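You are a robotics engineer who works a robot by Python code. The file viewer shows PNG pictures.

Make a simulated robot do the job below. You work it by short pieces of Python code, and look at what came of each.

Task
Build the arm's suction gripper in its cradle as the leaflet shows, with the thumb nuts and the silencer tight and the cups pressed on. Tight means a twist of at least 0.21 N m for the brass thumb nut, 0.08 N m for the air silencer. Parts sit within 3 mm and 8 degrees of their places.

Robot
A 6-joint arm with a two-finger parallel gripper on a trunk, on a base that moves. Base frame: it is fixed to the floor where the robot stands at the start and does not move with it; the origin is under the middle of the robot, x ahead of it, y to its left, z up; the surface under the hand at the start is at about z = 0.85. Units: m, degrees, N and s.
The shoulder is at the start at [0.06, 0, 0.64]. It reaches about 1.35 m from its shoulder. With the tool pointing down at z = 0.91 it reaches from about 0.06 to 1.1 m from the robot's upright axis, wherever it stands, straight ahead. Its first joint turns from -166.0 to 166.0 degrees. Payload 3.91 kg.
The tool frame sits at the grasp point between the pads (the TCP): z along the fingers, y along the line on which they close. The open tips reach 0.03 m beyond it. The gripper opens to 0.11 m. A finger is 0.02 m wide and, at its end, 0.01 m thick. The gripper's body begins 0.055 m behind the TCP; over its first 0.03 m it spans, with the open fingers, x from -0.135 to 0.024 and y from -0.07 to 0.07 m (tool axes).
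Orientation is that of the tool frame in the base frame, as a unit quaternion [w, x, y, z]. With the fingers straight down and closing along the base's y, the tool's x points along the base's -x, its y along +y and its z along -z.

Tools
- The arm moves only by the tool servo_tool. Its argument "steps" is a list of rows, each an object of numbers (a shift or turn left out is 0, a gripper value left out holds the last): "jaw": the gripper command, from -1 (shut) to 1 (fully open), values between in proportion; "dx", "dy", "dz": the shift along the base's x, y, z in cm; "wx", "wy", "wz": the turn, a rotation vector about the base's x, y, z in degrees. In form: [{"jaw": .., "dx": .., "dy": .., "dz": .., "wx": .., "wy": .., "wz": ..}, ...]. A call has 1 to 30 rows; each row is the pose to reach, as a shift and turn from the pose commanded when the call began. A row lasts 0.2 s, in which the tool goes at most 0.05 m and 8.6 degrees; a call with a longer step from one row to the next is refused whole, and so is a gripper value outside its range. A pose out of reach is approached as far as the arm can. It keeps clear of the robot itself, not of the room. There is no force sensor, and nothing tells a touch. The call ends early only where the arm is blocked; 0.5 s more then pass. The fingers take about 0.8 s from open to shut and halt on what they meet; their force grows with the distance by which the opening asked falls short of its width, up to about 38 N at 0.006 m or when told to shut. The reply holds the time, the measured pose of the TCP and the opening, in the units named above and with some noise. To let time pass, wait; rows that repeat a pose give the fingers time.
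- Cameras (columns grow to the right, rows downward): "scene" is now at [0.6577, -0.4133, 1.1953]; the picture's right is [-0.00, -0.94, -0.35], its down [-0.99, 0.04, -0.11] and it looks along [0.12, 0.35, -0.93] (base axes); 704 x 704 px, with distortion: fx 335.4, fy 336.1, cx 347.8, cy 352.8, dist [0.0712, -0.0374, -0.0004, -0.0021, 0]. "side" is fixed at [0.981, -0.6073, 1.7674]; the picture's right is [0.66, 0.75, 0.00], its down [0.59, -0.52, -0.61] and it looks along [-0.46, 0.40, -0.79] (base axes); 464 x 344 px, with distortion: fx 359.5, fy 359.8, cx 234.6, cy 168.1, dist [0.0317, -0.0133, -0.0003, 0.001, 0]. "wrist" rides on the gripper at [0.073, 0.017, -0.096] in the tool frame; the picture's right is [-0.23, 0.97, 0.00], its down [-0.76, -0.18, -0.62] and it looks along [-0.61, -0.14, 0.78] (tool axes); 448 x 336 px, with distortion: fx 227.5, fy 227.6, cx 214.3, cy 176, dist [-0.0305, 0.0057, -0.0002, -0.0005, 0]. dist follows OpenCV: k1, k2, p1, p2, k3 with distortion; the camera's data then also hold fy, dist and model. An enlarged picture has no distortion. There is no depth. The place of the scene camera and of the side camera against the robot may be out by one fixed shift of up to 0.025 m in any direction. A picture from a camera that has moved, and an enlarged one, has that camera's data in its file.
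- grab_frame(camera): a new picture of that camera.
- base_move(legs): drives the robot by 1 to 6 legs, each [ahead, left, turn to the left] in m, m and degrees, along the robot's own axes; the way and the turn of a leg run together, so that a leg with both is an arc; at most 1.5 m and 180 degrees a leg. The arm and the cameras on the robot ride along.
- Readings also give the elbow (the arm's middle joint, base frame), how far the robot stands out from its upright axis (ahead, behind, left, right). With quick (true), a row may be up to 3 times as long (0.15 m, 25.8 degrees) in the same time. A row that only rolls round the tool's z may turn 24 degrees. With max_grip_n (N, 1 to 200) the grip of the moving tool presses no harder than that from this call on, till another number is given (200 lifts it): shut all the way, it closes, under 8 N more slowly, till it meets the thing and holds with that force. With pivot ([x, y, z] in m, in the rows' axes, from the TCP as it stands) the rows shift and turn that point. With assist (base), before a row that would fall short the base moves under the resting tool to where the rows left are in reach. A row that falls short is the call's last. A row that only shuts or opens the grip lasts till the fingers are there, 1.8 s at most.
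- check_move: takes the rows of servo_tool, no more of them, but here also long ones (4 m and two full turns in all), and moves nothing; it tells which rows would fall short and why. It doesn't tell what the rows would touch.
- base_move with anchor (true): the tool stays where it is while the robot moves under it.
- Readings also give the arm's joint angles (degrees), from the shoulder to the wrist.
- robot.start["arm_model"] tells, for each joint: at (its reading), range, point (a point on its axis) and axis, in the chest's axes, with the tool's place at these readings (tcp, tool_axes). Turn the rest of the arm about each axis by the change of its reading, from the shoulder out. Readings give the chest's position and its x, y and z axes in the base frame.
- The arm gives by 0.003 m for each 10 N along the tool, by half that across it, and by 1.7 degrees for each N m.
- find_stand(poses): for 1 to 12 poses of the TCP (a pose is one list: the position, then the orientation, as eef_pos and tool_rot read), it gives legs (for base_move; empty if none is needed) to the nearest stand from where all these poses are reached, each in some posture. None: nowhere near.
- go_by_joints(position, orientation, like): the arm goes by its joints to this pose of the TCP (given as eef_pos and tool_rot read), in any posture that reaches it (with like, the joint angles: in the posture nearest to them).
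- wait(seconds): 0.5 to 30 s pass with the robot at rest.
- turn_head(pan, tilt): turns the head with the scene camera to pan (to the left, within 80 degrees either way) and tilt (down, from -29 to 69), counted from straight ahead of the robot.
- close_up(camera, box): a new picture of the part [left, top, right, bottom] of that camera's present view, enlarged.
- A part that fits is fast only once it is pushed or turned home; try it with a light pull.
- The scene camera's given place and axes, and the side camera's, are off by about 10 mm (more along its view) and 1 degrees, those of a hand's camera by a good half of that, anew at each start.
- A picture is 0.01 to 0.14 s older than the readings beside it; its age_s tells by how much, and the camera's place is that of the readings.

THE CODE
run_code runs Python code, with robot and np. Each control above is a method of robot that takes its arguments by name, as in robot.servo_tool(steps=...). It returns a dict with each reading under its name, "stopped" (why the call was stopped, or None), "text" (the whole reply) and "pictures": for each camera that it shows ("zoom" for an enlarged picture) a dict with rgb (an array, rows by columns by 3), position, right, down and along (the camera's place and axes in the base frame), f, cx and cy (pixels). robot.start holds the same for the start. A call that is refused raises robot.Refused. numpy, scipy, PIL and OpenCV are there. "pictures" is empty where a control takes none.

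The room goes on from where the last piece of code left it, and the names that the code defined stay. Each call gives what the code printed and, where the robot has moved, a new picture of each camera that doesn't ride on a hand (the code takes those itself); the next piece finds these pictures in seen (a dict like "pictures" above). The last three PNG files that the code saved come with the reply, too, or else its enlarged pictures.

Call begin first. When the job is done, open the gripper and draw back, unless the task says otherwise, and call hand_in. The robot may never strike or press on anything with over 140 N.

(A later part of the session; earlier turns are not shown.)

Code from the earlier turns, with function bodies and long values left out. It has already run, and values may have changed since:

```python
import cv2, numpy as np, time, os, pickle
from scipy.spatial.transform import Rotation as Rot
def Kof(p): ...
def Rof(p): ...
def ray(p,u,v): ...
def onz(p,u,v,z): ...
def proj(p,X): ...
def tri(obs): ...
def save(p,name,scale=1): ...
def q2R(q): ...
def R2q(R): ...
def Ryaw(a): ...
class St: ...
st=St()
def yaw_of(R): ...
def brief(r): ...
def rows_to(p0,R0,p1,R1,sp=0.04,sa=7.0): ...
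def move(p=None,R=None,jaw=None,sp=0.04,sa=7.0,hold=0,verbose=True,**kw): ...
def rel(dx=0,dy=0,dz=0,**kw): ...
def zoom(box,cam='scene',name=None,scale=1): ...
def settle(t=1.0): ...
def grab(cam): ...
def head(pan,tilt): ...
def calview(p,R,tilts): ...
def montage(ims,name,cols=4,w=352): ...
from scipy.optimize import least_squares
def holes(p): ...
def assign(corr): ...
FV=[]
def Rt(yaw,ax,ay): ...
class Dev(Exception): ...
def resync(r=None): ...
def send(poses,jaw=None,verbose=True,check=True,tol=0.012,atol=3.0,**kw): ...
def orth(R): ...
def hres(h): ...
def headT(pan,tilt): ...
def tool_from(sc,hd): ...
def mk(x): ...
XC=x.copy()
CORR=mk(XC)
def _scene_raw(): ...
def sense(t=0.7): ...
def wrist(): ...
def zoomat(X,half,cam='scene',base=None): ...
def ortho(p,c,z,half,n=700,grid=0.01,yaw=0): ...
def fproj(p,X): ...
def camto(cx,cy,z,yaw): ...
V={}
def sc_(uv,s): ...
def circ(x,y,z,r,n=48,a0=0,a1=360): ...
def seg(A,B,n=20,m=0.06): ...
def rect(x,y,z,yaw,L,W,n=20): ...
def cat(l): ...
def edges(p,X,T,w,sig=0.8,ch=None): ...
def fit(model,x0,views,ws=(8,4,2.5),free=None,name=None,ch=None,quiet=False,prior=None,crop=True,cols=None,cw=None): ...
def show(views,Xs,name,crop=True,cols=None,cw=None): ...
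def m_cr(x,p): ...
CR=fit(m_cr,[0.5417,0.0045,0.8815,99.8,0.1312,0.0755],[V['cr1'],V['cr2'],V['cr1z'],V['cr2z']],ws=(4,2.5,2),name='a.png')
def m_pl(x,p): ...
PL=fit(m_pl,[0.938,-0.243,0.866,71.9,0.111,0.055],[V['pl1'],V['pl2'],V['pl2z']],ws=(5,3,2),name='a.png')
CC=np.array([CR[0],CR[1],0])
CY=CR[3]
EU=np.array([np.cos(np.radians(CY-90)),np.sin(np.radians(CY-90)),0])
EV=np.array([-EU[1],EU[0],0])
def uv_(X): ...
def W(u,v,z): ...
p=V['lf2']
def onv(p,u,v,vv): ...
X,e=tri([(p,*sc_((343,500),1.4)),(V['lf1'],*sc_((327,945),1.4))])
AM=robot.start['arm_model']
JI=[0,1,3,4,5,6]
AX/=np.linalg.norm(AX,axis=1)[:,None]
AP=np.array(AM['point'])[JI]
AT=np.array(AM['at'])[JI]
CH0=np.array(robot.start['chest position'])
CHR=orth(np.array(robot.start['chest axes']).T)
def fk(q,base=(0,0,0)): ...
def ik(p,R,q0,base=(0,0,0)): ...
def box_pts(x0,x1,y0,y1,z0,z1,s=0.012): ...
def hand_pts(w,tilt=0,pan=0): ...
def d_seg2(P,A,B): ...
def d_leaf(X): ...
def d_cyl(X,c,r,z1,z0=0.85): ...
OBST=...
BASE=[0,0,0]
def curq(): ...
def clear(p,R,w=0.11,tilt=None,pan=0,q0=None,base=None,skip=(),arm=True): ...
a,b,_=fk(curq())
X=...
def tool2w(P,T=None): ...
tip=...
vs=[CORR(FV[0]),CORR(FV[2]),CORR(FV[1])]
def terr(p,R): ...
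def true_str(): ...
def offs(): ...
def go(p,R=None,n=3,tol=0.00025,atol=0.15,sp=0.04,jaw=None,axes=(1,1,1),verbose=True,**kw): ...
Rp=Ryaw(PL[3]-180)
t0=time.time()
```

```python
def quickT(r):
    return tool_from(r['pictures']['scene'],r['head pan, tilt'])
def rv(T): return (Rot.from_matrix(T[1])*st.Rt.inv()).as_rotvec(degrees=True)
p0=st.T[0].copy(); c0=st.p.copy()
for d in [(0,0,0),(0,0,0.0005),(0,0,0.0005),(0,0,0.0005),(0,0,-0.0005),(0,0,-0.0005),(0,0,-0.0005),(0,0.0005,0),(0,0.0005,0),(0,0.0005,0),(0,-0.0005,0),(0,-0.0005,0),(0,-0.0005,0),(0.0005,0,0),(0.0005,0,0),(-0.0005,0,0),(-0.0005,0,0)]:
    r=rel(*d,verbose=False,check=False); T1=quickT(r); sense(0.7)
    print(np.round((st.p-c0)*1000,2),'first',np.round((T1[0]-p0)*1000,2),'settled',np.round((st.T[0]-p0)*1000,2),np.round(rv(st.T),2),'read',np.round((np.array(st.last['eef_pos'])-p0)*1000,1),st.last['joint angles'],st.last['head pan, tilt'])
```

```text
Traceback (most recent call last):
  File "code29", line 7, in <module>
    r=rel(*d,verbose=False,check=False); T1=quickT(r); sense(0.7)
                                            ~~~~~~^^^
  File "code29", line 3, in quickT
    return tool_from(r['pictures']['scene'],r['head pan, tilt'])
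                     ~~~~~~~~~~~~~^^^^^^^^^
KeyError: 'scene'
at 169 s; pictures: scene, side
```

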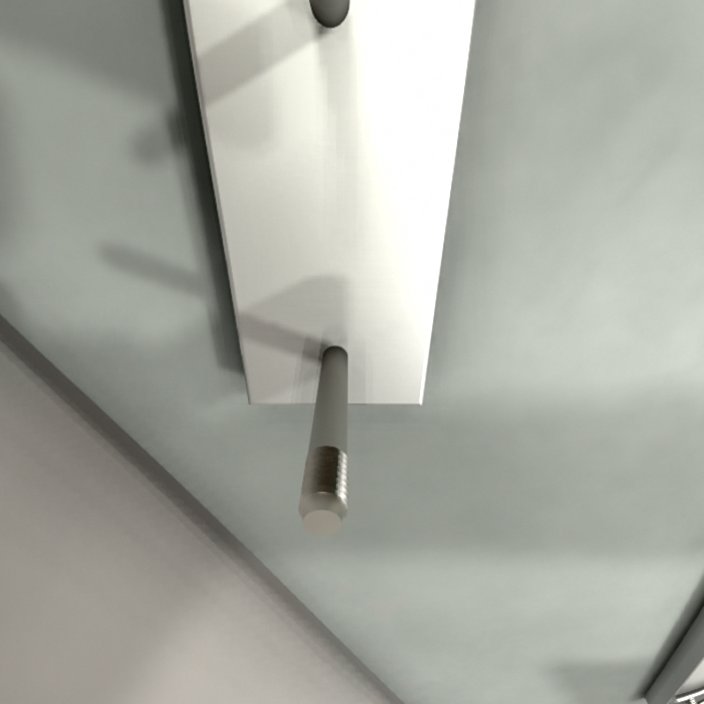

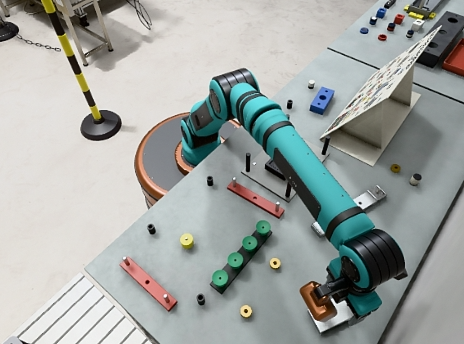

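```python
sense()
p0=st.T[0].copy(); c0=st.p.copy()
for d in [(0,0,0),(0,0,0.0005),(0,0,0.0005),(0,0,0.0005),(0,0,-0.0005),(0,0,-0.0005),(0,0,-0.0005),(0,0.0005,0),(0,0.0005,0),(0,0.0005,0),(0,-0.0005,0),(0,-0.0005,0),(0,-0.0005,0),(0.0005,0,0),(0.0005,0,0),(-0.0005,0,0),(-0.0005,0,0)]:
    r=rel(*d,verbose=False,check=False); sense(0.7)
    print(np.round((st.p-c0)*1000,2),'settled',np.round((st.T[0]-p0)*1000,2),np.round(rv(st.T),2),'read',np.round((np.array(r['eef_pos'])-p0)*1000,1),np.round((np.array(st.last['eef_pos'])-p0)*1000,1),st.last['joint angles'],st.last['head pan, tilt'])
```

```text
[0. 0. 0.] settled [0.1 0.  0. ] [-0.34 -0.14  0.1 ] read [-0.2 -0.5  0.2] [-0.2 -0.5  0.2] [15.4, 32.6, 0.0, 56.2, -0.3, 90.6, 92.4] [0.0, 27.0]
[0.  0.  0.5] settled [0.1 0.  0. ] [-0.34 -0.14  0.1 ] read [-0.2 -0.5  0.2] [-0.2 -0.5  0.2] [15.4, 32.6, 0.0, 56.2, -0.3, 90.6, 92.4] [0.0, 27.0]
[0. 0. 1.] settled [-0.8 -0.3  0.3] [-0.34 -0.14  0.1 ] read [-0.  -0.4  0.7] [-0.  -0.5  0.7] [15.4, 32.5, 0.0, 56.3, -0.3, 90.6, 92.4] [0.0, 27.0]
[0.  0.  1.5] settled [-0.3 -0.6  1.1] [-0.34 -0.14  0.1 ] read [ 0.4 -0.2  1.1] [ 0.1 -0.7  0.2] [15.4, 32.6, 0.0, 56.1, -0.3, 90.7, 92.4] [0.0, 27.0]
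[0. 0. 1.] settled [ 0.1 -0.3  1.4] [-0.34 -0.14  0.1 ] read [ 0.5 -0.4  0.6] [ 0.5 -0.4  0.5] [15.4, 32.7, 0.0, 56.0, -0.3, 90.8, 92.4] [0.0, 27.0]
[0.  0.  0.5] settled [ 0.1 -0.3  1.4] [-0.34 -0.14  0.1 ] read [ 0.5 -0.4  0.5] [ 0.5 -0.4  0.5] [15.4, 32.7, 0.0, 56.0, -0.3, 90.8, 92.4] [0.0, 27.0]
[0. 0. 0.] settled [-0.7 -0.7  0.8] [-0.34 -0.14  0.1 ] read [-0.3 -0.7 -0.2] [-0.3 -0.7 -0.1] [15.4, 32.6, 0.0, 56.2, -0.3, 90.7, 92.4] [0.0, 27.0]
[0.  0.5 0. ] settled [-0.3 -0.3  0.1] [-0.34 -0.14  0.1 ] read [-0.3 -0.7 -0.2] [ 0.1 -0.7 -0.2] [15.4, 32.6, 0.0, 56.2, -0.3, 90.6, 92.4] [0.0, 27.0]
[0. 1. 0.] settled [-0.9  0.3  0.5] [-0.34 -0.14  0.1 ] read [-1.1  0.4  0.2] [-1.1  0.4  0.2] [15.4, 32.5, 0.0, 56.3, -0.3, 90.6, 92.4] [0.0, 27.0]
[0.  1.5 0. ] settled [-0.4  0.6  0.8] [-0.34 -0.14  0.1 ] read [-0.7  0.7  0.6] [-0.7  0.7  0.5] [15.3, 32.6, 0.0, 56.2, -0.3, 90.6, 92.4] [0.0, 27.0]
[0. 1. 0.] settled [-0.4  0.6  0.8] [-0.34 -0.14  0.1 ] read [-0.7  0.7  0.5] [-0.7  0.7  0.5] [15.3, 32.6, 0.0, 56.2, -0.3, 90.6, 92.4] [0.0, 27.0]
[0.  0.5 0. ] settled [-1.  -0.7 -0.1] [-0.34 -0.15  0.1 ] read [-0.6  0.7  0.5] [-2.5 -0.5  1.6] [15.4, 32.5, 0.0, 56.4, -0.3, 90.5, 92.4] [0.0, 27.0]
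[0. 0. 0.] settled [-1.  -0.8 -0.1] [-0.34 -0.14  0.1 ] read [-2.5 -0.7  1.6] [-2.5 -0.7  1.6] [15.4, 32.5, 0.0, 56.4, -0.3, 90.5, 92.4] [0.0, 27.0]
[0.5 0.  0. ] settled [-1.  -0.8 -0.1] [-0.34 -0.14  0.1 ] read [-2.5 -0.6  1.6] [-2.5 -0.6  1.6] [15.4, 32.5, 0.0, 56.4, -0.3, 90.5, 92.4] [0.0, 27.0]
[1. 0. 0.] settled [ 0.4 -0.8 -0.7] [-0.34 -0.14  0.1 ] read [ 0.5 -2.  -0.3] [ 0.3 -1.9 -0.2] [15.4, 32.7, 0.0, 56.2, -0.3, 90.6, 92.4] [0.0, 27.0]
[0.5 0.  0. ] settled [ 0.4 -0.8 -0.8] [-0.34 -0.14  0.1 ] read [ 0.4 -1.9 -0.3] [ 0.3 -1.9 -0.3] [15.4, 32.7, 0.0, 56.2, -0.3, 90.6, 92.4] [0.0, 27.0]
[0. 0. 0.] settled [-1.4 -0.8 -0.4] [-0.34 -0.14  0.1 ] read [-1.3 -0.5 -0. ] [-1.2 -0.5  0.1] [15.4, 32.5, 0.0, 56.5, -0.3, 90.5, 92.3] [0.0, 27.0]
at 188 s; pictures: scene, side
```

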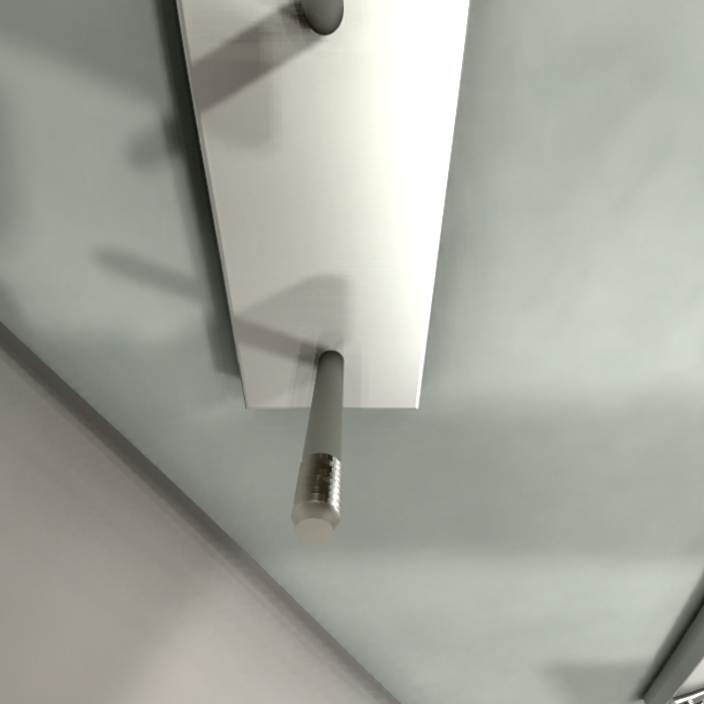

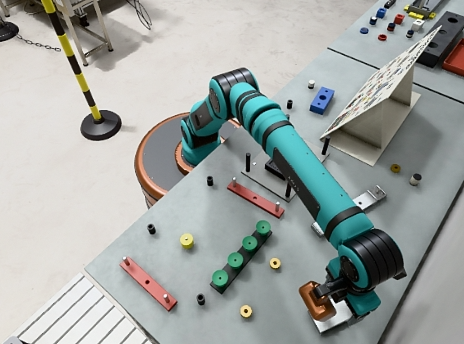

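```python
def line():
    print(np.round((st.p-c0)*1000,2),np.round((st.R*st.Rt.inv()).as_rotvec(degrees=True),2),'true',np.round((st.T[0]-p0)*1000,2),np.round(rv(st.T),2),'diff',np.round((st.T[0]-p0-st.p+c0)*1000,2),st.last['chest axes'][2])
line()
for a in [0.2,0.2,0.2,0.6,-0.6,-0.6]:
    move(None,Rot.from_rotvec([a,0,0],degrees=True)*st.R,verbose=False,check=False); sense(0.7); line()
for d in [(0,0,0.005),(0,0,-0.005)]*3+[(0,0,0.002)]*3+[(0,0,-0.002)]*3:
    r=rel(*d,verbose=False,check=False); sense(0.7); line()
for i in range(3): sense(1.0); line()
```

```text
[0. 0. 0.] [-0.25 -0.37 -0.06] true [-1.4 -0.8 -0.4] [-0.34 -0.14  0.1 ] diff [-1.4 -0.8 -0.4] [0.0054, -0.0012, 1.0]
[0. 0. 0.] [-0.05 -0.37 -0.06] true [-1.  -0.5 -0.1] [-0.34 -0.14  0.1 ] diff [-1.  -0.5 -0.1] [0.0054, -0.0012, 1.0]
[0. 0. 0.] [ 0.15 -0.37 -0.06] true [-0.7  -0.47  0.25] [ 0.19 -0.23  0.1 ] diff [-0.7  -0.47  0.25] [0.0054, -0.0013, 1.0]
[0. 0. 0.] [ 0.35 -0.37 -0.06] true [-0.7  -0.37  0.25] [ 0.19 -0.23  0.1 ] diff [-0.7  -0.37  0.25] [0.0054, -0.0013, 1.0]
[0. 0. 0.] [ 0.95 -0.37 -0.06] true [-0.19 -0.95  0.01] [ 0.73 -0.33  0.1 ] diff [-0.19 -0.95  0.01] [0.0054, -0.0013, 1.0]
[0. 0. 0.] [ 0.35 -0.37 -0.06] true [ 0.3  -0.47  0.31] [ 0.3  -0.11  0.1 ] diff [ 0.3  -0.47  0.31] [0.0054, -0.0013, 1.0]
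[0. 0. 0.] [-0.25 -0.37 -0.06] true [-0.41 -0.59 -0.28] [-0.12  0.1   0.1 ] diff [-0.41 -0.59 -0.28] [0.0054, -0.0013, 1.0]
[0. 0. 5.] [-0.25 -0.37 -0.06] true [ 0.09 -0.19  4.52] [-0.12  0.09  0.1 ] diff [ 0.09 -0.19 -0.48] [0.0054, -0.0013, 1.0]
[0. 0. 0.] [-0.25 -0.37 -0.06] true [-0.51 -1.09  0.02] [-0.12  0.1   0.1 ] diff [-0.51 -1.09  0.02] [0.0054, -0.0013, 1.0]
[0. 0. 5.] [-0.25 -0.37 -0.06] true [-1.31 -1.49  4.32] [-0.12  0.09  0.1 ] diff [-1.31 -1.49 -0.68] [0.0054, -0.0013, 1.0]
[0. 0. 0.] [-0.25 -0.37 -0.06] true [-1.21 -2.09 -0.28] [-0.12  0.1   0.1 ] diff [-1.21 -2.09 -0.28] [0.0054, -0.0013, 1.0]
[0. 0. 5.] [-0.25 -0.37 -0.06] true [-0.41 -1.49  4.22] [-0.12  0.09  0.1 ] diff [-0.41 -1.49 -0.78] [0.0054, -0.0013, 1.0]
[0. 0. 0.] [-0.25 -0.37 -0.06] true [-0.31 -2.09 -0.48] [-0.12  0.1   0.1 ] diff [-0.31 -2.09 -0.48] [0.0054, -0.0013, 1.0]
[0. 0. 2.] [-0.25 -0.37 -0.06] true [-1.61 -2.09  1.32] [-0.12  0.1   0.1 ] diff [-1.61 -2.09 -0.68] [0.0054, -0.0013, 1.0]
[0. 0. 4.] [-0.25 -0.37 -0.06] true [-0.81 -1.49  3.12] [-0.12  0.1   0.1 ] diff [-0.81 -1.49 -0.88] [0.0054, -0.0013, 1.0]
[0. 0. 6.] [-0.25 -0.37 -0.06] true [-0.71 -2.19  5.42] [-0.12  0.1   0.1 ] diff [-0.71 -2.19 -0.58] [0.0054, -0.0013, 1.0]
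[0. 0. 4.] [-0.25 -0.37 -0.06] true [-0.61 -0.39  3.32] [-0.12  0.1   0.1 ] diff [-0.61 -0.39 -0.68] [0.0054, -0.0013, 1.0]
[0. 0. 2.] [-0.25 -0.37 -0.06] true [-1.41 -0.79  1.72] [-0.12  0.1   0.1 ] diff [-1.41 -0.79 -0.28] [0.0054, -0.0013, 1.0]
[0. 0. 0.] [-0.25 -0.37 -0.06] true [-1.31 -1.39 -0.98] [-0.12  0.1   0.1 ] diff [-1.31 -1.39 -0.98] [0.0054, -0.0013, 1.0]
[0. 0. 0.] [-0.25 -0.37 -0.06] true [-1.31 -1.39 -0.98] [-0.12  0.1   0.1 ] diff [-1.31 -1.39 -0.98] [0.0054, -0.0013, 1.0]
[0. 0. 0.] [-0.25 -0.37 -0.06] true [-1.31 -1.39 -0.98] [-0.12  0.1   0.1 ] diff [-1.31 -1.39 -0.98] [0.0054, -0.0013, 1.0]
[0. 0. 0.] [-0.25 -0.37 -0.06] true [-1.31 -1.39 -0.98] [-0.12  0.1   0.1 ] diff [-1.31 -1.39 -0.98] [0.0054, -0.0013, 1.0]
at 214 s; pictures: scene, side
```

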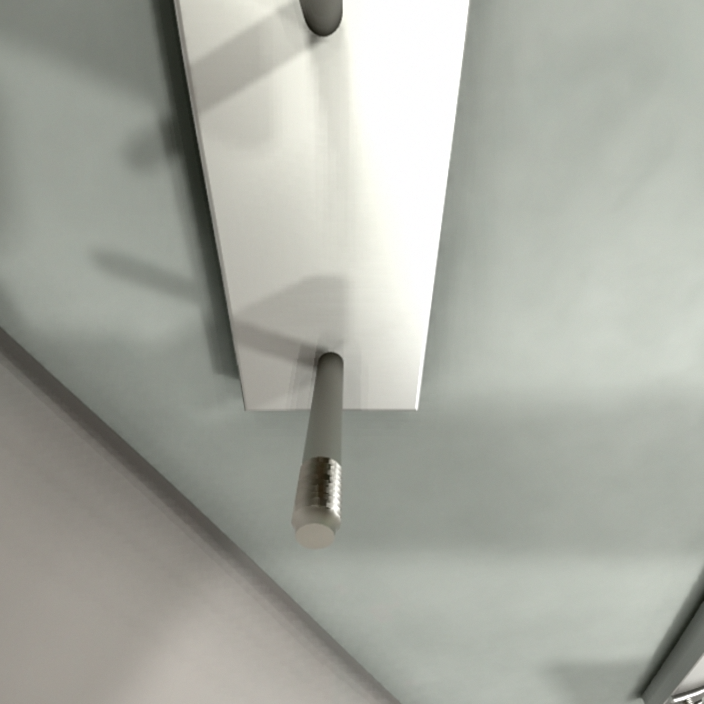

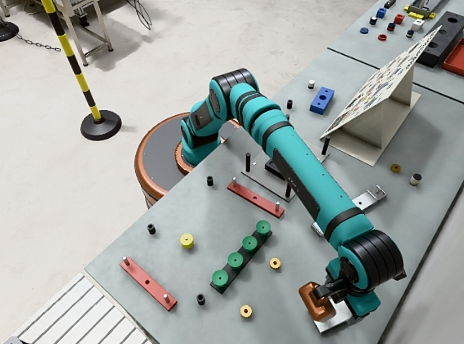

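```python
def upd(g):
    dp,dR=offs(); op,oR=st.off
    st.off=(op+g*(dp-op), Rot.from_rotvec(g*(dR*oR.inv()).as_rotvec())*oR)
def go(p,R=None,n=0,g=0.5,tol=0.0004,sp=0.04,jaw=None,verbose=True,**kw):
    """move to a true pose with the running offset; g = weight of the new offset sample (0 in contact)"""
    p=np.array(p,float); R=st.Rt if R is None else R; st.Rt=R; st.pt=p
    for i in range(n+1):
        dp,dR=st.off
        move(p+dp,dR*R,jaw=jaw,sp=sp,verbose=False,**kw); sense(0.6)
        ep,er=terr(p,R)
        if g: upd(g if i==0 else min(g,0.4))
        if np.linalg.norm(ep)<tol and np.degrees(er.magnitude())<0.25: break
    if verbose: print(true_str(),'| true-aim mm',np.round(-ep*1000,2),np.round(-er.as_rotvec(degrees=True),2))
    return -ep
def J(w): return float(np.clip(w/0.055-1,-1,1))
def grip(jaw,n=None,rows=1):
    kw={} if n is None else {'max_grip_n':n}
    r=robot.servo_tool(steps=[{'jaw':float(jaw)}]*rows,**kw); st.last=r
    if r['stopped']: print(r['text'])
    sense(0.6); print('grip:',true_str())
upd(0.7)
TZ=0.851
go([PL[0],PL[1],0.93],Rp)
go([PL[0],PL[1],0.90],Rp,sp=0.015)
go([PL[0],PL[1],0.8885],Rp,sp=0.01)
save(wrist(),'a.png',2)
grip(-1,200)
save(wrist(),'b.png',2)
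```

```text
true p [0.94113, -0.24285, 0.93016] yaw -107.78 zax [-0.0016, -0.002] w 0.0800 | true-aim mm [1.73 0.11 0.16] [-0.12  0.09  0.1 ]
true p [0.94053, -0.24306, 0.89976] yaw -107.78 zax [-0.0017, -0.002] w 0.0800 | true-aim mm [ 1.13 -0.09 -0.24] [-0.12  0.1   0.1 ]
true p [0.93923, -0.24225, 0.88796] yaw -107.78 zax [-0.0018, -0.002] w 0.0800 | true-aim mm [-0.17  0.71 -0.54] [-0.12  0.1   0.1 ]
grip: true p [0.93924, -0.24226, 0.888] yaw -107.77 zax [0.0046, -0.0033] w 0.0553
at 220 s; pictures: scene, side, a.png, b.png
```

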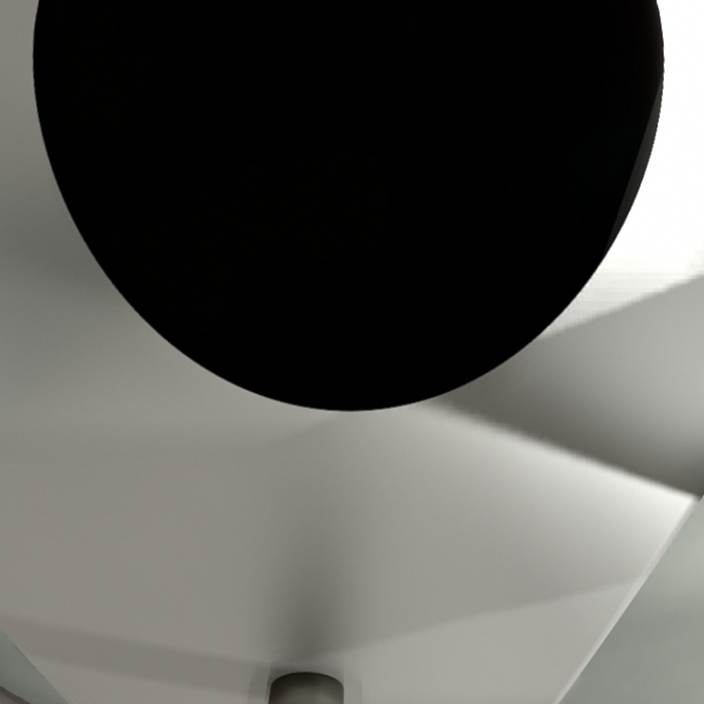

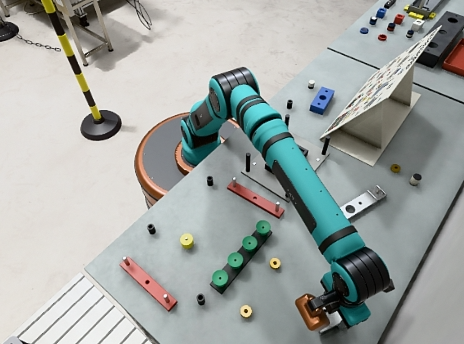

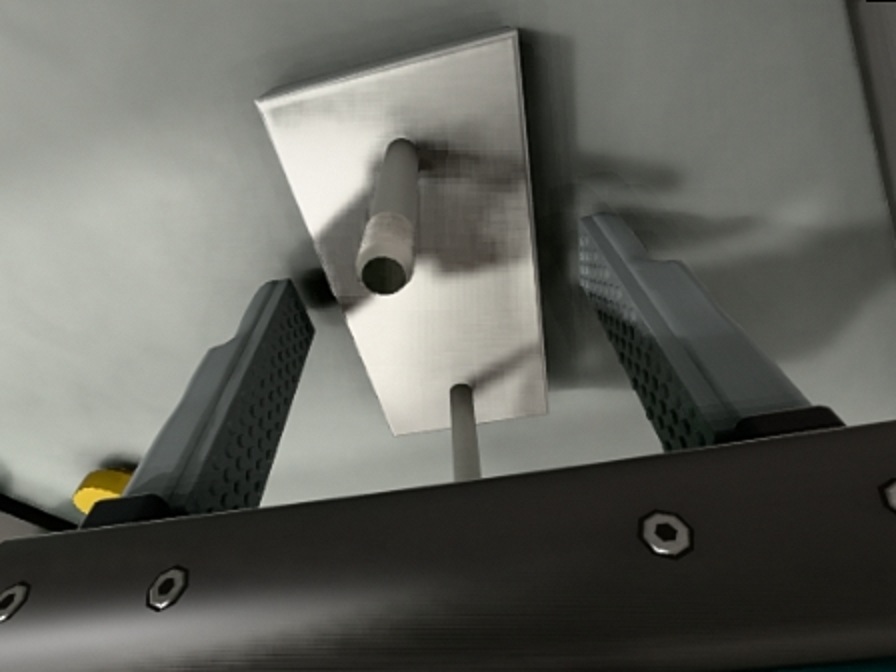

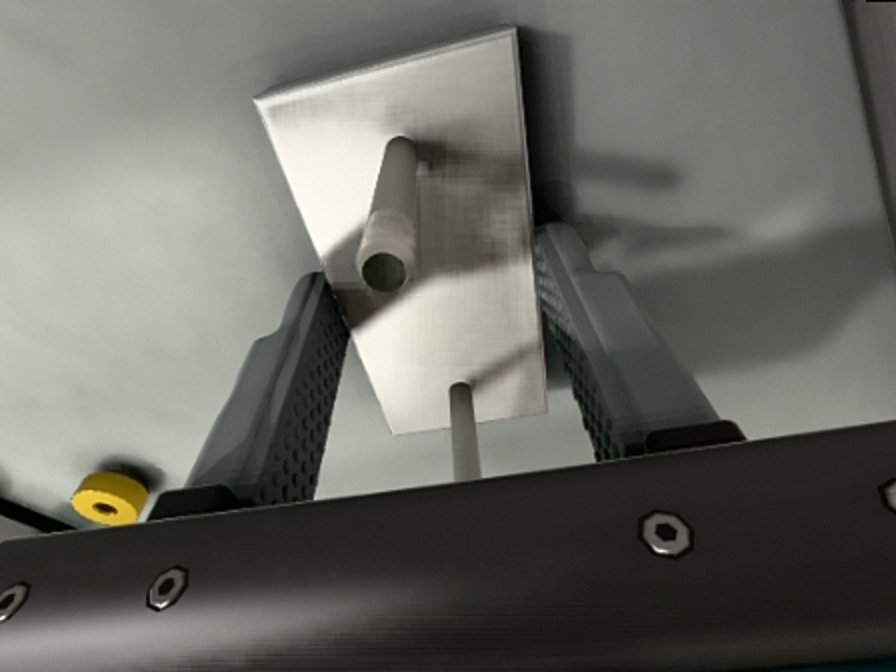

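```python
Tg=st.T
print('plate in tool at grip',Tg[1].T@(PL[:3]-Tg[0]))
go([PL[0],PL[1],0.91],sp=0.008)
go([PL[0]-0.03,PL[1],1.03],sp=0.03)
Rc=Ryaw(CY-180)
print(clear(W(0,0,0.912),Rc,0.07,27))
go(W(0,0,1.03),Rc,g=1)
go(W(0,0,0.95),Rc,sp=0.02)
wz=wrist()
def inhand(model):
    def m(x,p):
        X,T=model(x); Tt=p['T']; return Tt[0]+X@Tt[1].T, T@Tt[1].T
    return m
def posed(X,T,x):
    R=Rot.from_rotvec(x[3:6],degrees=True).as_matrix(); return X@R.T+x[:3],T@R.T
m_plh=inhand(lambda x:posed(*rect(0,0,0,0,0.112,0.056),x))
h=fit(m_plh,[0,0,0.0236,0,0,0],[wz],ws=(4,2.5,2),name='a.png')
save(wz,'b.png',2)
```

```text
plate in tool at grip [-0.0006  0.0002  0.0236]
true p [0.93805, -0.24306, 0.91003] yaw -107.79 zax [0.0032, -0.0022] w 0.0553 | true-aim mm [-1.35 -0.1   0.03] [-0.13 -0.18  0.09]
true p [0.90725, -0.24156, 1.03203] yaw -107.79 zax [0.0033, -0.0022] w 0.0553 | true-aim mm [-2.15  1.41  2.03] [-0.13 -0.19  0.09]
([(0.018, 'head', 'post1'), (0.018, 'head', 'post3'), (0.031, 'fing', 'table'), (0.0633, 'wcam', 'post0')], array([ -0.5359,  -9.736 , 116.6683,   0.0043,  73.0677,  80.5816]))
true p [0.54391, 0.00438, 1.03161] yaw -80.45 zax [0.0067, -0.0025] w 0.0553 | true-aim mm [ 2.28 -0.53  1.61] [-0.14 -0.39 -0.41]
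true p [0.53906, 0.00483, 0.94786] yaw -79.94 zax [-0.0056, 0.0049] w 0.0553 | true-aim mm [-2.58 -0.08 -2.14] [0.28 0.32 0.1 ]
fit [-0.00084, 0.00043, 0.0226, 0.65587, 0.04739, -0.11266] n 78 med px 0.12 inl 0.90
at 229 s; pictures: scene, side, a.png, b.png
```

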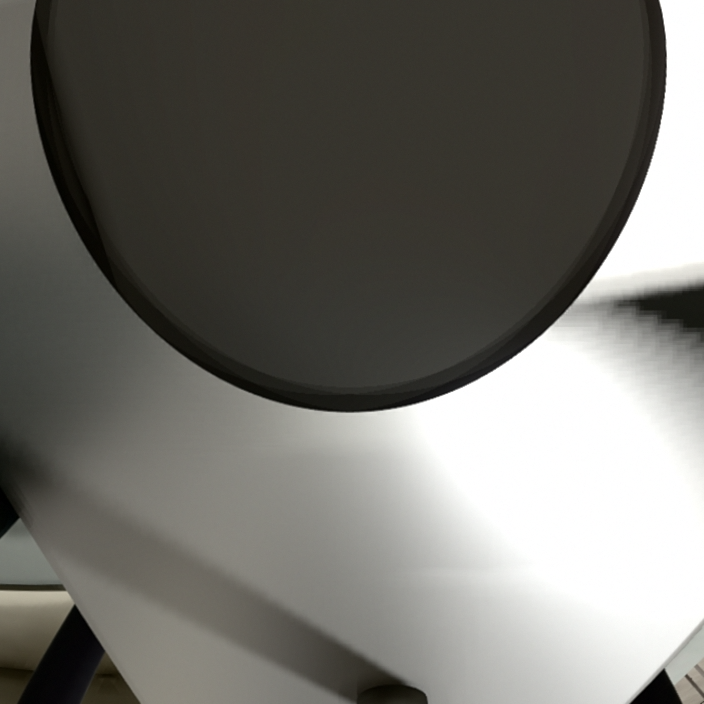

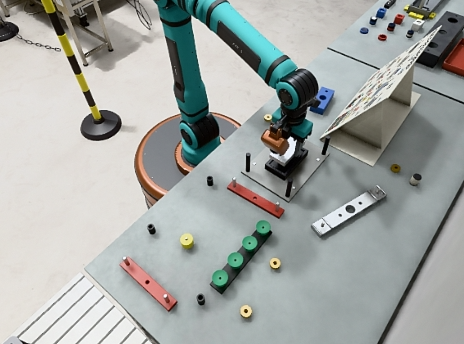

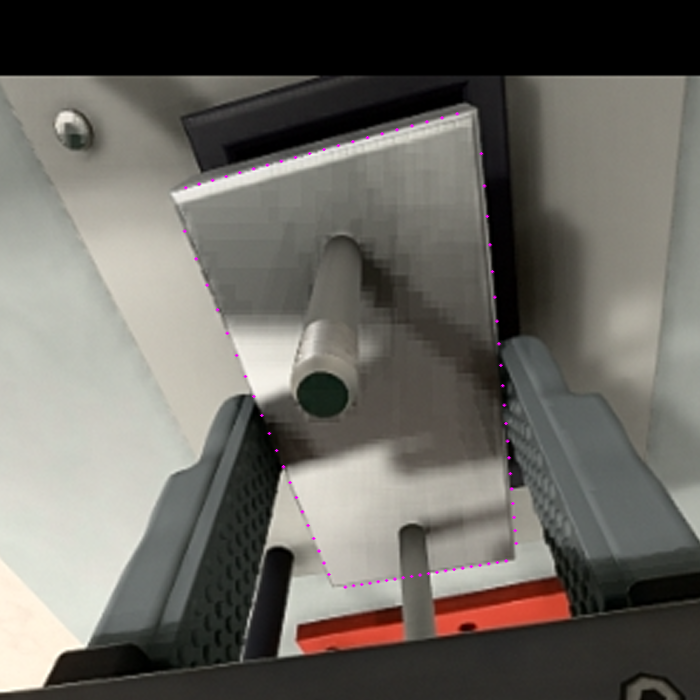

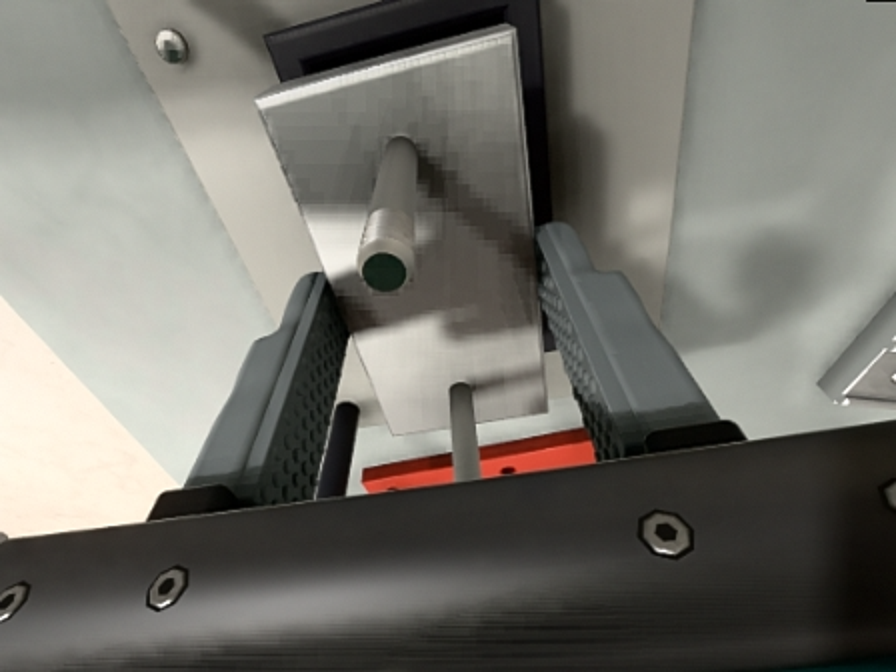

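```python
def at(z): return W(-0.0002,0.0007,z)
for z in (0.935,0.927,0.922): go(at(z),sp=0.01)
go(at(0.9205),n=3,g=0.35,tol=0.0005,sp=0.01)
for z in (0.916,0.913,0.911,0.910): e=go(at(z),g=0,sp=0.003)
save(wrist(),'b.png',2)
```

```text
true p [0.54027, 0.00591, 0.93393] yaw -79.94 zax [0.0001, -0.001] w 0.0553 | true-aim mm [-1.04  0.35 -1.07] [-0.06 -0.01  0.1 ]
true p [0.53927, 0.00561, 0.92723] yaw -79.94 zax [0.0001, -0.001] w 0.0553 | true-aim mm [-2.04  0.05  0.23] [-0.06 -0.    0.11]
true p [0.54116, 0.00441, 0.92193] yaw -79.93 zax [0.0001, -0.0011] w 0.0553 | true-aim mm [-0.15 -1.15 -0.07] [-0.06 -0.    0.11]
true p [0.54157, 0.00611, 0.92093] yaw -79.94 zax [0.0001, -0.001] w 0.0553 | true-aim mm [0.26 0.55 0.43] [-0.06 -0.    0.11]
true p [0.54199, 0.00547, 0.917] yaw -80.21 zax [-0.0006, 0.0065] w 0.0553 | true-aim mm [ 0.68 -0.09  1.  ] [ 0.38  0.03 -0.16]
true p [0.54196, 0.00566, 0.91443] yaw -80.17 zax [-0.0006, 0.0031] w 0.0553 | true-aim mm [0.64 0.09 1.43] [ 0.18  0.04 -0.12]
true p [0.54168, 0.00573, 0.91404] yaw -80.06 zax [0.005, 0.0001] w 0.0553 | true-aim mm [0.37 0.17 3.04] [ 0.   -0.29 -0.01]
true p [0.54176, 0.00583, 0.91404] yaw -80.03 zax [0.0049, 0.0001] w 0.0553 | true-aim mm [0.45 0.26 4.04] [ 0.01 -0.28  0.01]
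at 243 s; pictures: scene, side, b.png
```

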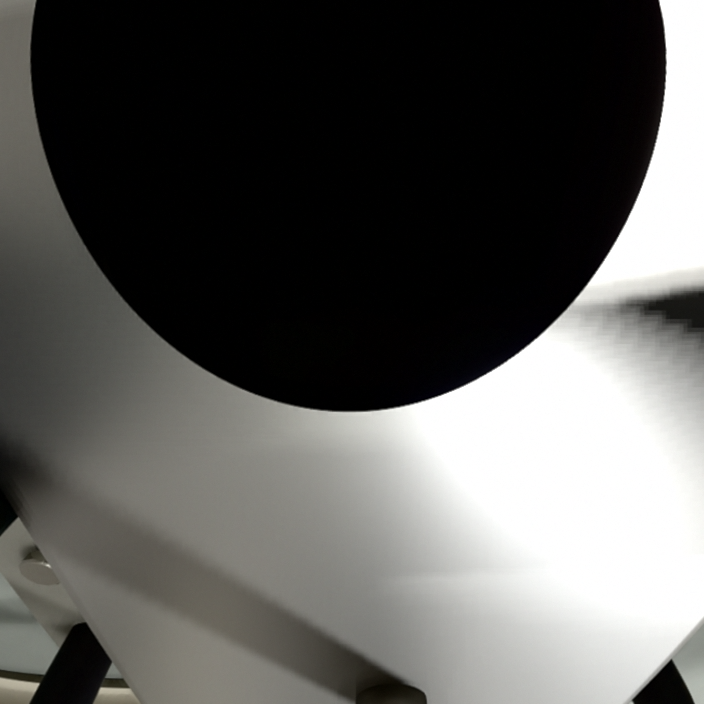

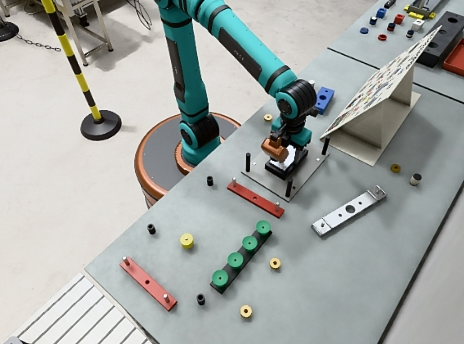

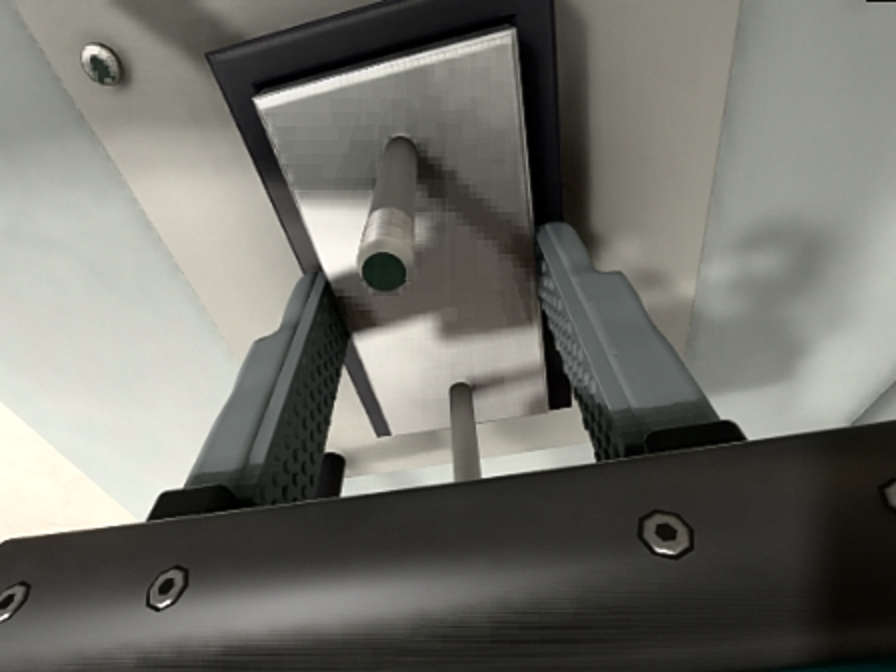

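```python
go(at(0.9135),g=0,sp=0.003)
grip(J(0.075))
go(at(0.96),sp=0.015); go(at(1.03))
head(0,10)
go(W(0.0,0.05,1.03),Rc); a=st.sc; az=zoomat(W(0,0,0.89),0.075)
go(W(-0.16,-0.04,1.0),Ryaw(CY-90)); head(0,-20); sense(); b=st.sc; bz=zoomat(W(0,0,0.90),0.075)
PC=fit(m_pl,[CR[0],CR[1],0.8905,CY,0.112,0.056],[az,bz],ws=(6,3,2),name='a.png')
save(bz,'b.png',1.3)
```

```text
true p [0.54199, 0.00583, 0.91416] yaw -80.08 zax [0.0006, -0.0003] w 0.0553 | true-aim mm [0.67 0.27 0.66] [-0.02 -0.04 -0.03]
grip: true p [0.54169, 0.00663, 0.91406] yaw -80.08 zax [-0.0003, -0.0004] w 0.0744
true p [0.54149, 0.00613, 0.96047] yaw -80.08 zax [-0.0004, -0.0004] w 0.0744 | true-aim mm [0.17 0.57 0.47] [-0.02  0.03 -0.04]
true p [0.54299, 0.00603, 1.03146] yaw -80.08 zax [-0.0003, -0.0004] w 0.0744 | true-aim mm [1.68 0.47 1.46] [-0.02  0.02 -0.04]
true p [0.53172, 0.05635, 1.03029] yaw -80.09 zax [-0.0002, -0.0009] w 0.0744 | true-aim mm [-1.27  2.19  0.29] [-0.05  0.01 -0.05]
true p [0.39037, -0.06369, 0.99908] yaw 9.65 zax [0.0075, 0.0028] w 0.0744 | true-aim mm [-0.59 -1.54 -0.92] [ 0.16 -0.43 -0.31]
fit [0.54201, 0.00499, 0.89004, 99.72483, 0.11249, 0.05661] n 151 med px 0.22 inl 0.96
at 257 s; pictures: scene, side, a.png, b.png
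```

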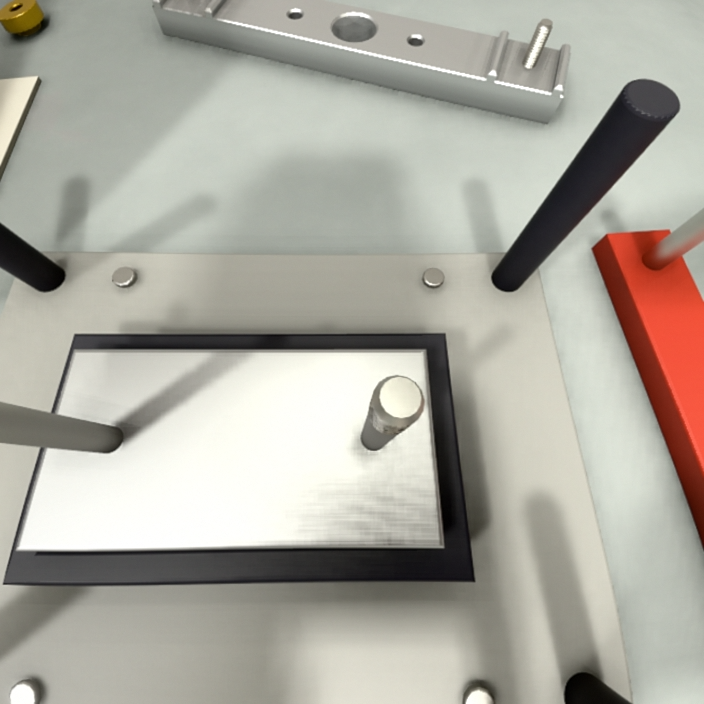

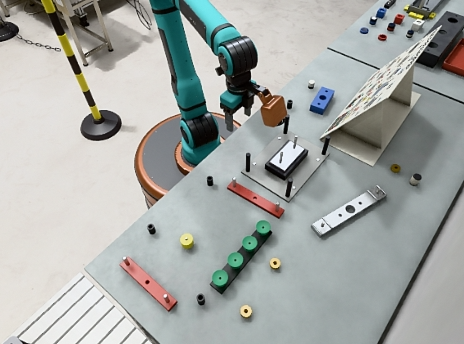

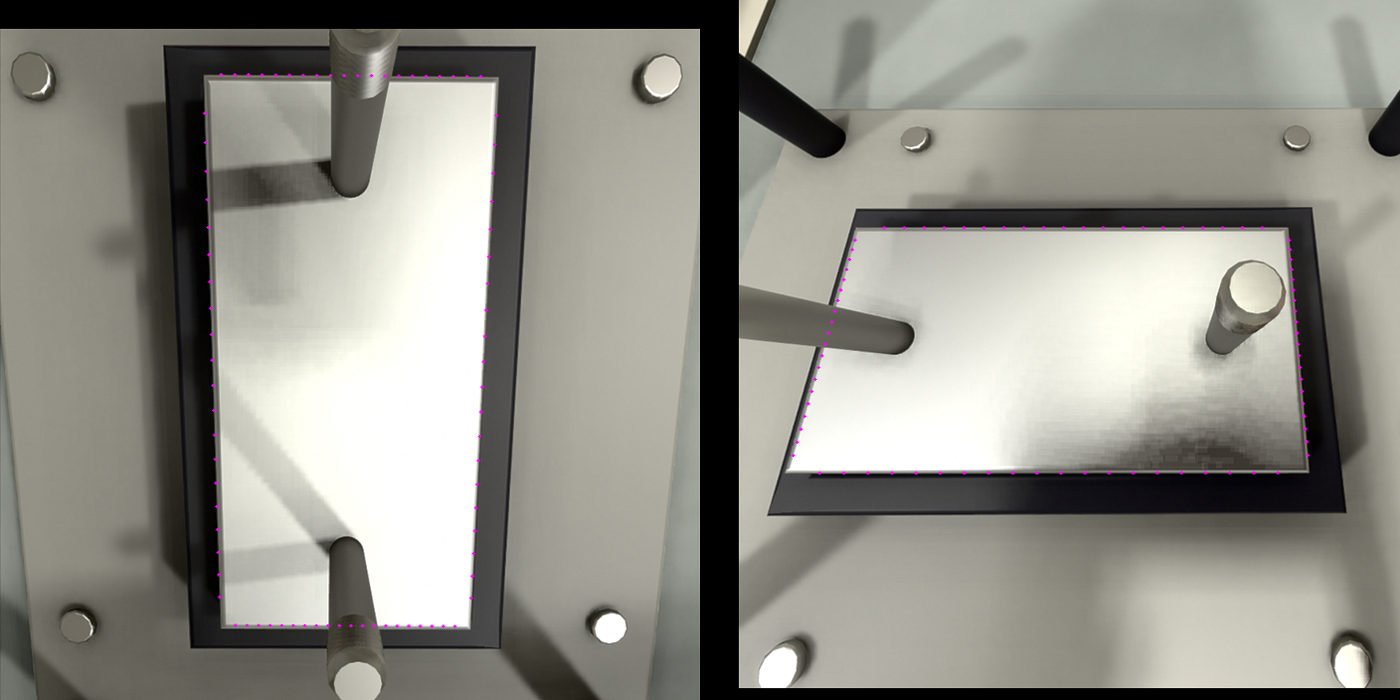

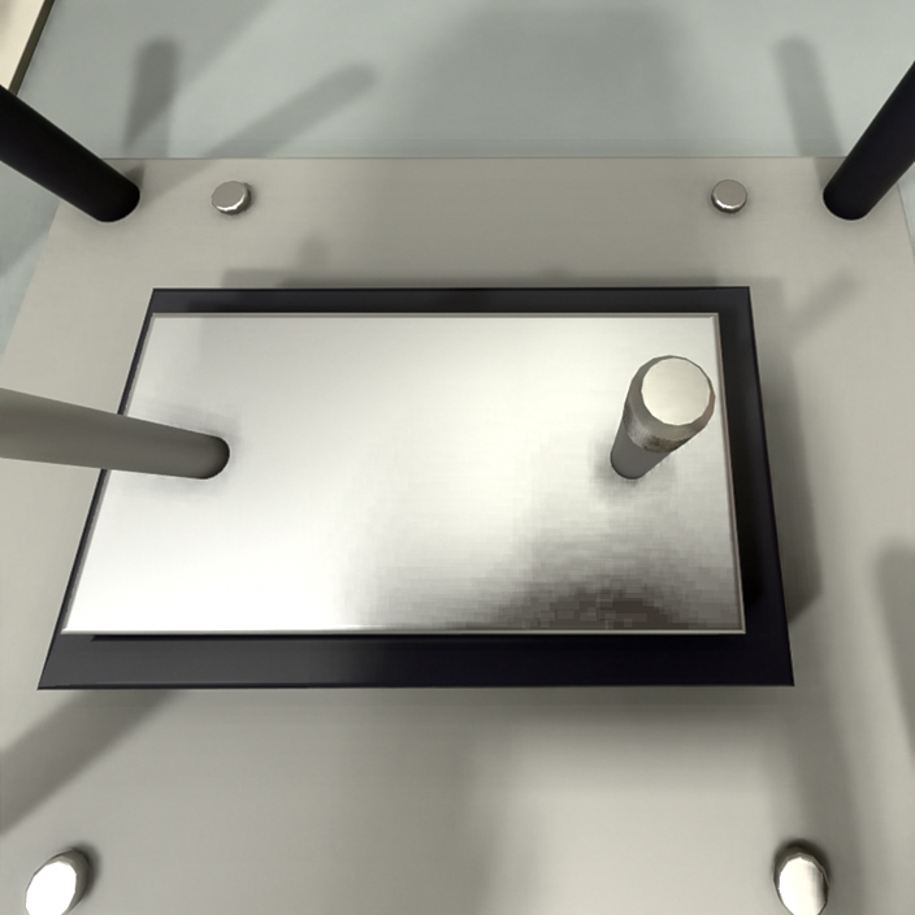

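```python
_move0=move
def path_clear(p1,R1,w=None,skip=()):
    w=max(st.last['width'],w or 0); q=curq(); worst=(9,)
    for p,R in rows_to(st.p,st.R,np.array(p1,float),R1,0.025,10):
        c,q=clear(p,R,w,q0=q,pan=st.last['head pan, tilt'][0],skip=list(skip)+[('fing','table')])
        worst=min(worst,c[0]+(np.round(p,3).tolist(),))
    return worst
st.skip=[]; st.minc=0.006
def move(p=None,R=None,jaw=None,safe=True,**kw):
    p=st.p.copy() if p is None else np.array(p,float); R=st.R if R is None else R
    if safe and (np.linalg.norm(p-st.p)>0.004 or np.degrees((R*st.R.inv()).magnitude())>2):
        wv=path_clear(p,R,None if jaw is None else (jaw+1)*0.055,st.skip)
        if wv[0]<st.minc: raise Dev('too close: %s'%(wv,))
    return _move0(p,R,jaw,**kw)
def fly(p,R=None,**kw):
    kw.setdefault('g',0.3); return go(p,R,**kw)
def lens_over(X,z,yaw,**kw):
    d=Rot.from_euler('z',yaw,degrees=True).apply([0.0932,-0.0046,0])+XC[12:15]
    return fly([X[0]-d[0],X[1]-d[1],z],Ryaw(yaw),**kw)
OBST['stud']=lambda X:np.minimum(d_cyl(X,W(0,0.0385,0),0.004,0.946),d_cyl(X,W(0,-0.0385,0),0.004,0.946))
fly(W(-0.16,-0.04,1.05)); head(0,0)
lens_over(W(-0.10,0.20,0),1.04,-80); V['L1']=st.sc
LP={'blue':[0.431,0.307,0.88],'sil':[0.353,0.337,0.875],'sp1':[0.368,0.2016,0.875],'nutA':[0.371,0.10,0.865]}
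for k in ['blue','sp1','nutA']: V[k+'1']=zoomat(LP[k],0.07 if k=='blue' else 0.03)
lens_over(W(-0.10,0.34,0),1.04,-80); V['L2']=st.sc
for k in ['blue','sp1','sil']: V[k+'2']=zoomat(LP[k],0.07 if k=='blue' else 0.03)
montage([V['blue1'],V['blue2']],'a.png',2,704)
montage([V['sp11'],V['sp12'],V['nutA1'],V['sil2']],'b.png',2,600)
```

```text
true p [0.39122, -0.06378, 1.05071] yaw 10.12 zax [0.0054, 0.0029] w 0.0744 | true-aim mm [ 0.27 -1.62  0.71] [ 0.16 -0.31  0.17]
true p [0.39166, 0.2595, 1.03912] yaw -79.84 zax [-0.0047, 0.0016] w 0.0744 | true-aim mm [ 1.15  0.23 -0.88] [0.09 0.27 0.16]
true p [0.36943, 0.39819, 1.03686] yaw -79.83 zax [-0.0047, 0.001] w 0.0744 | true-aim mm [ 3.14  1.03 -3.14] [0.06 0.27 0.17]
at 266 s; pictures: scene, side, a.png, b.png
```

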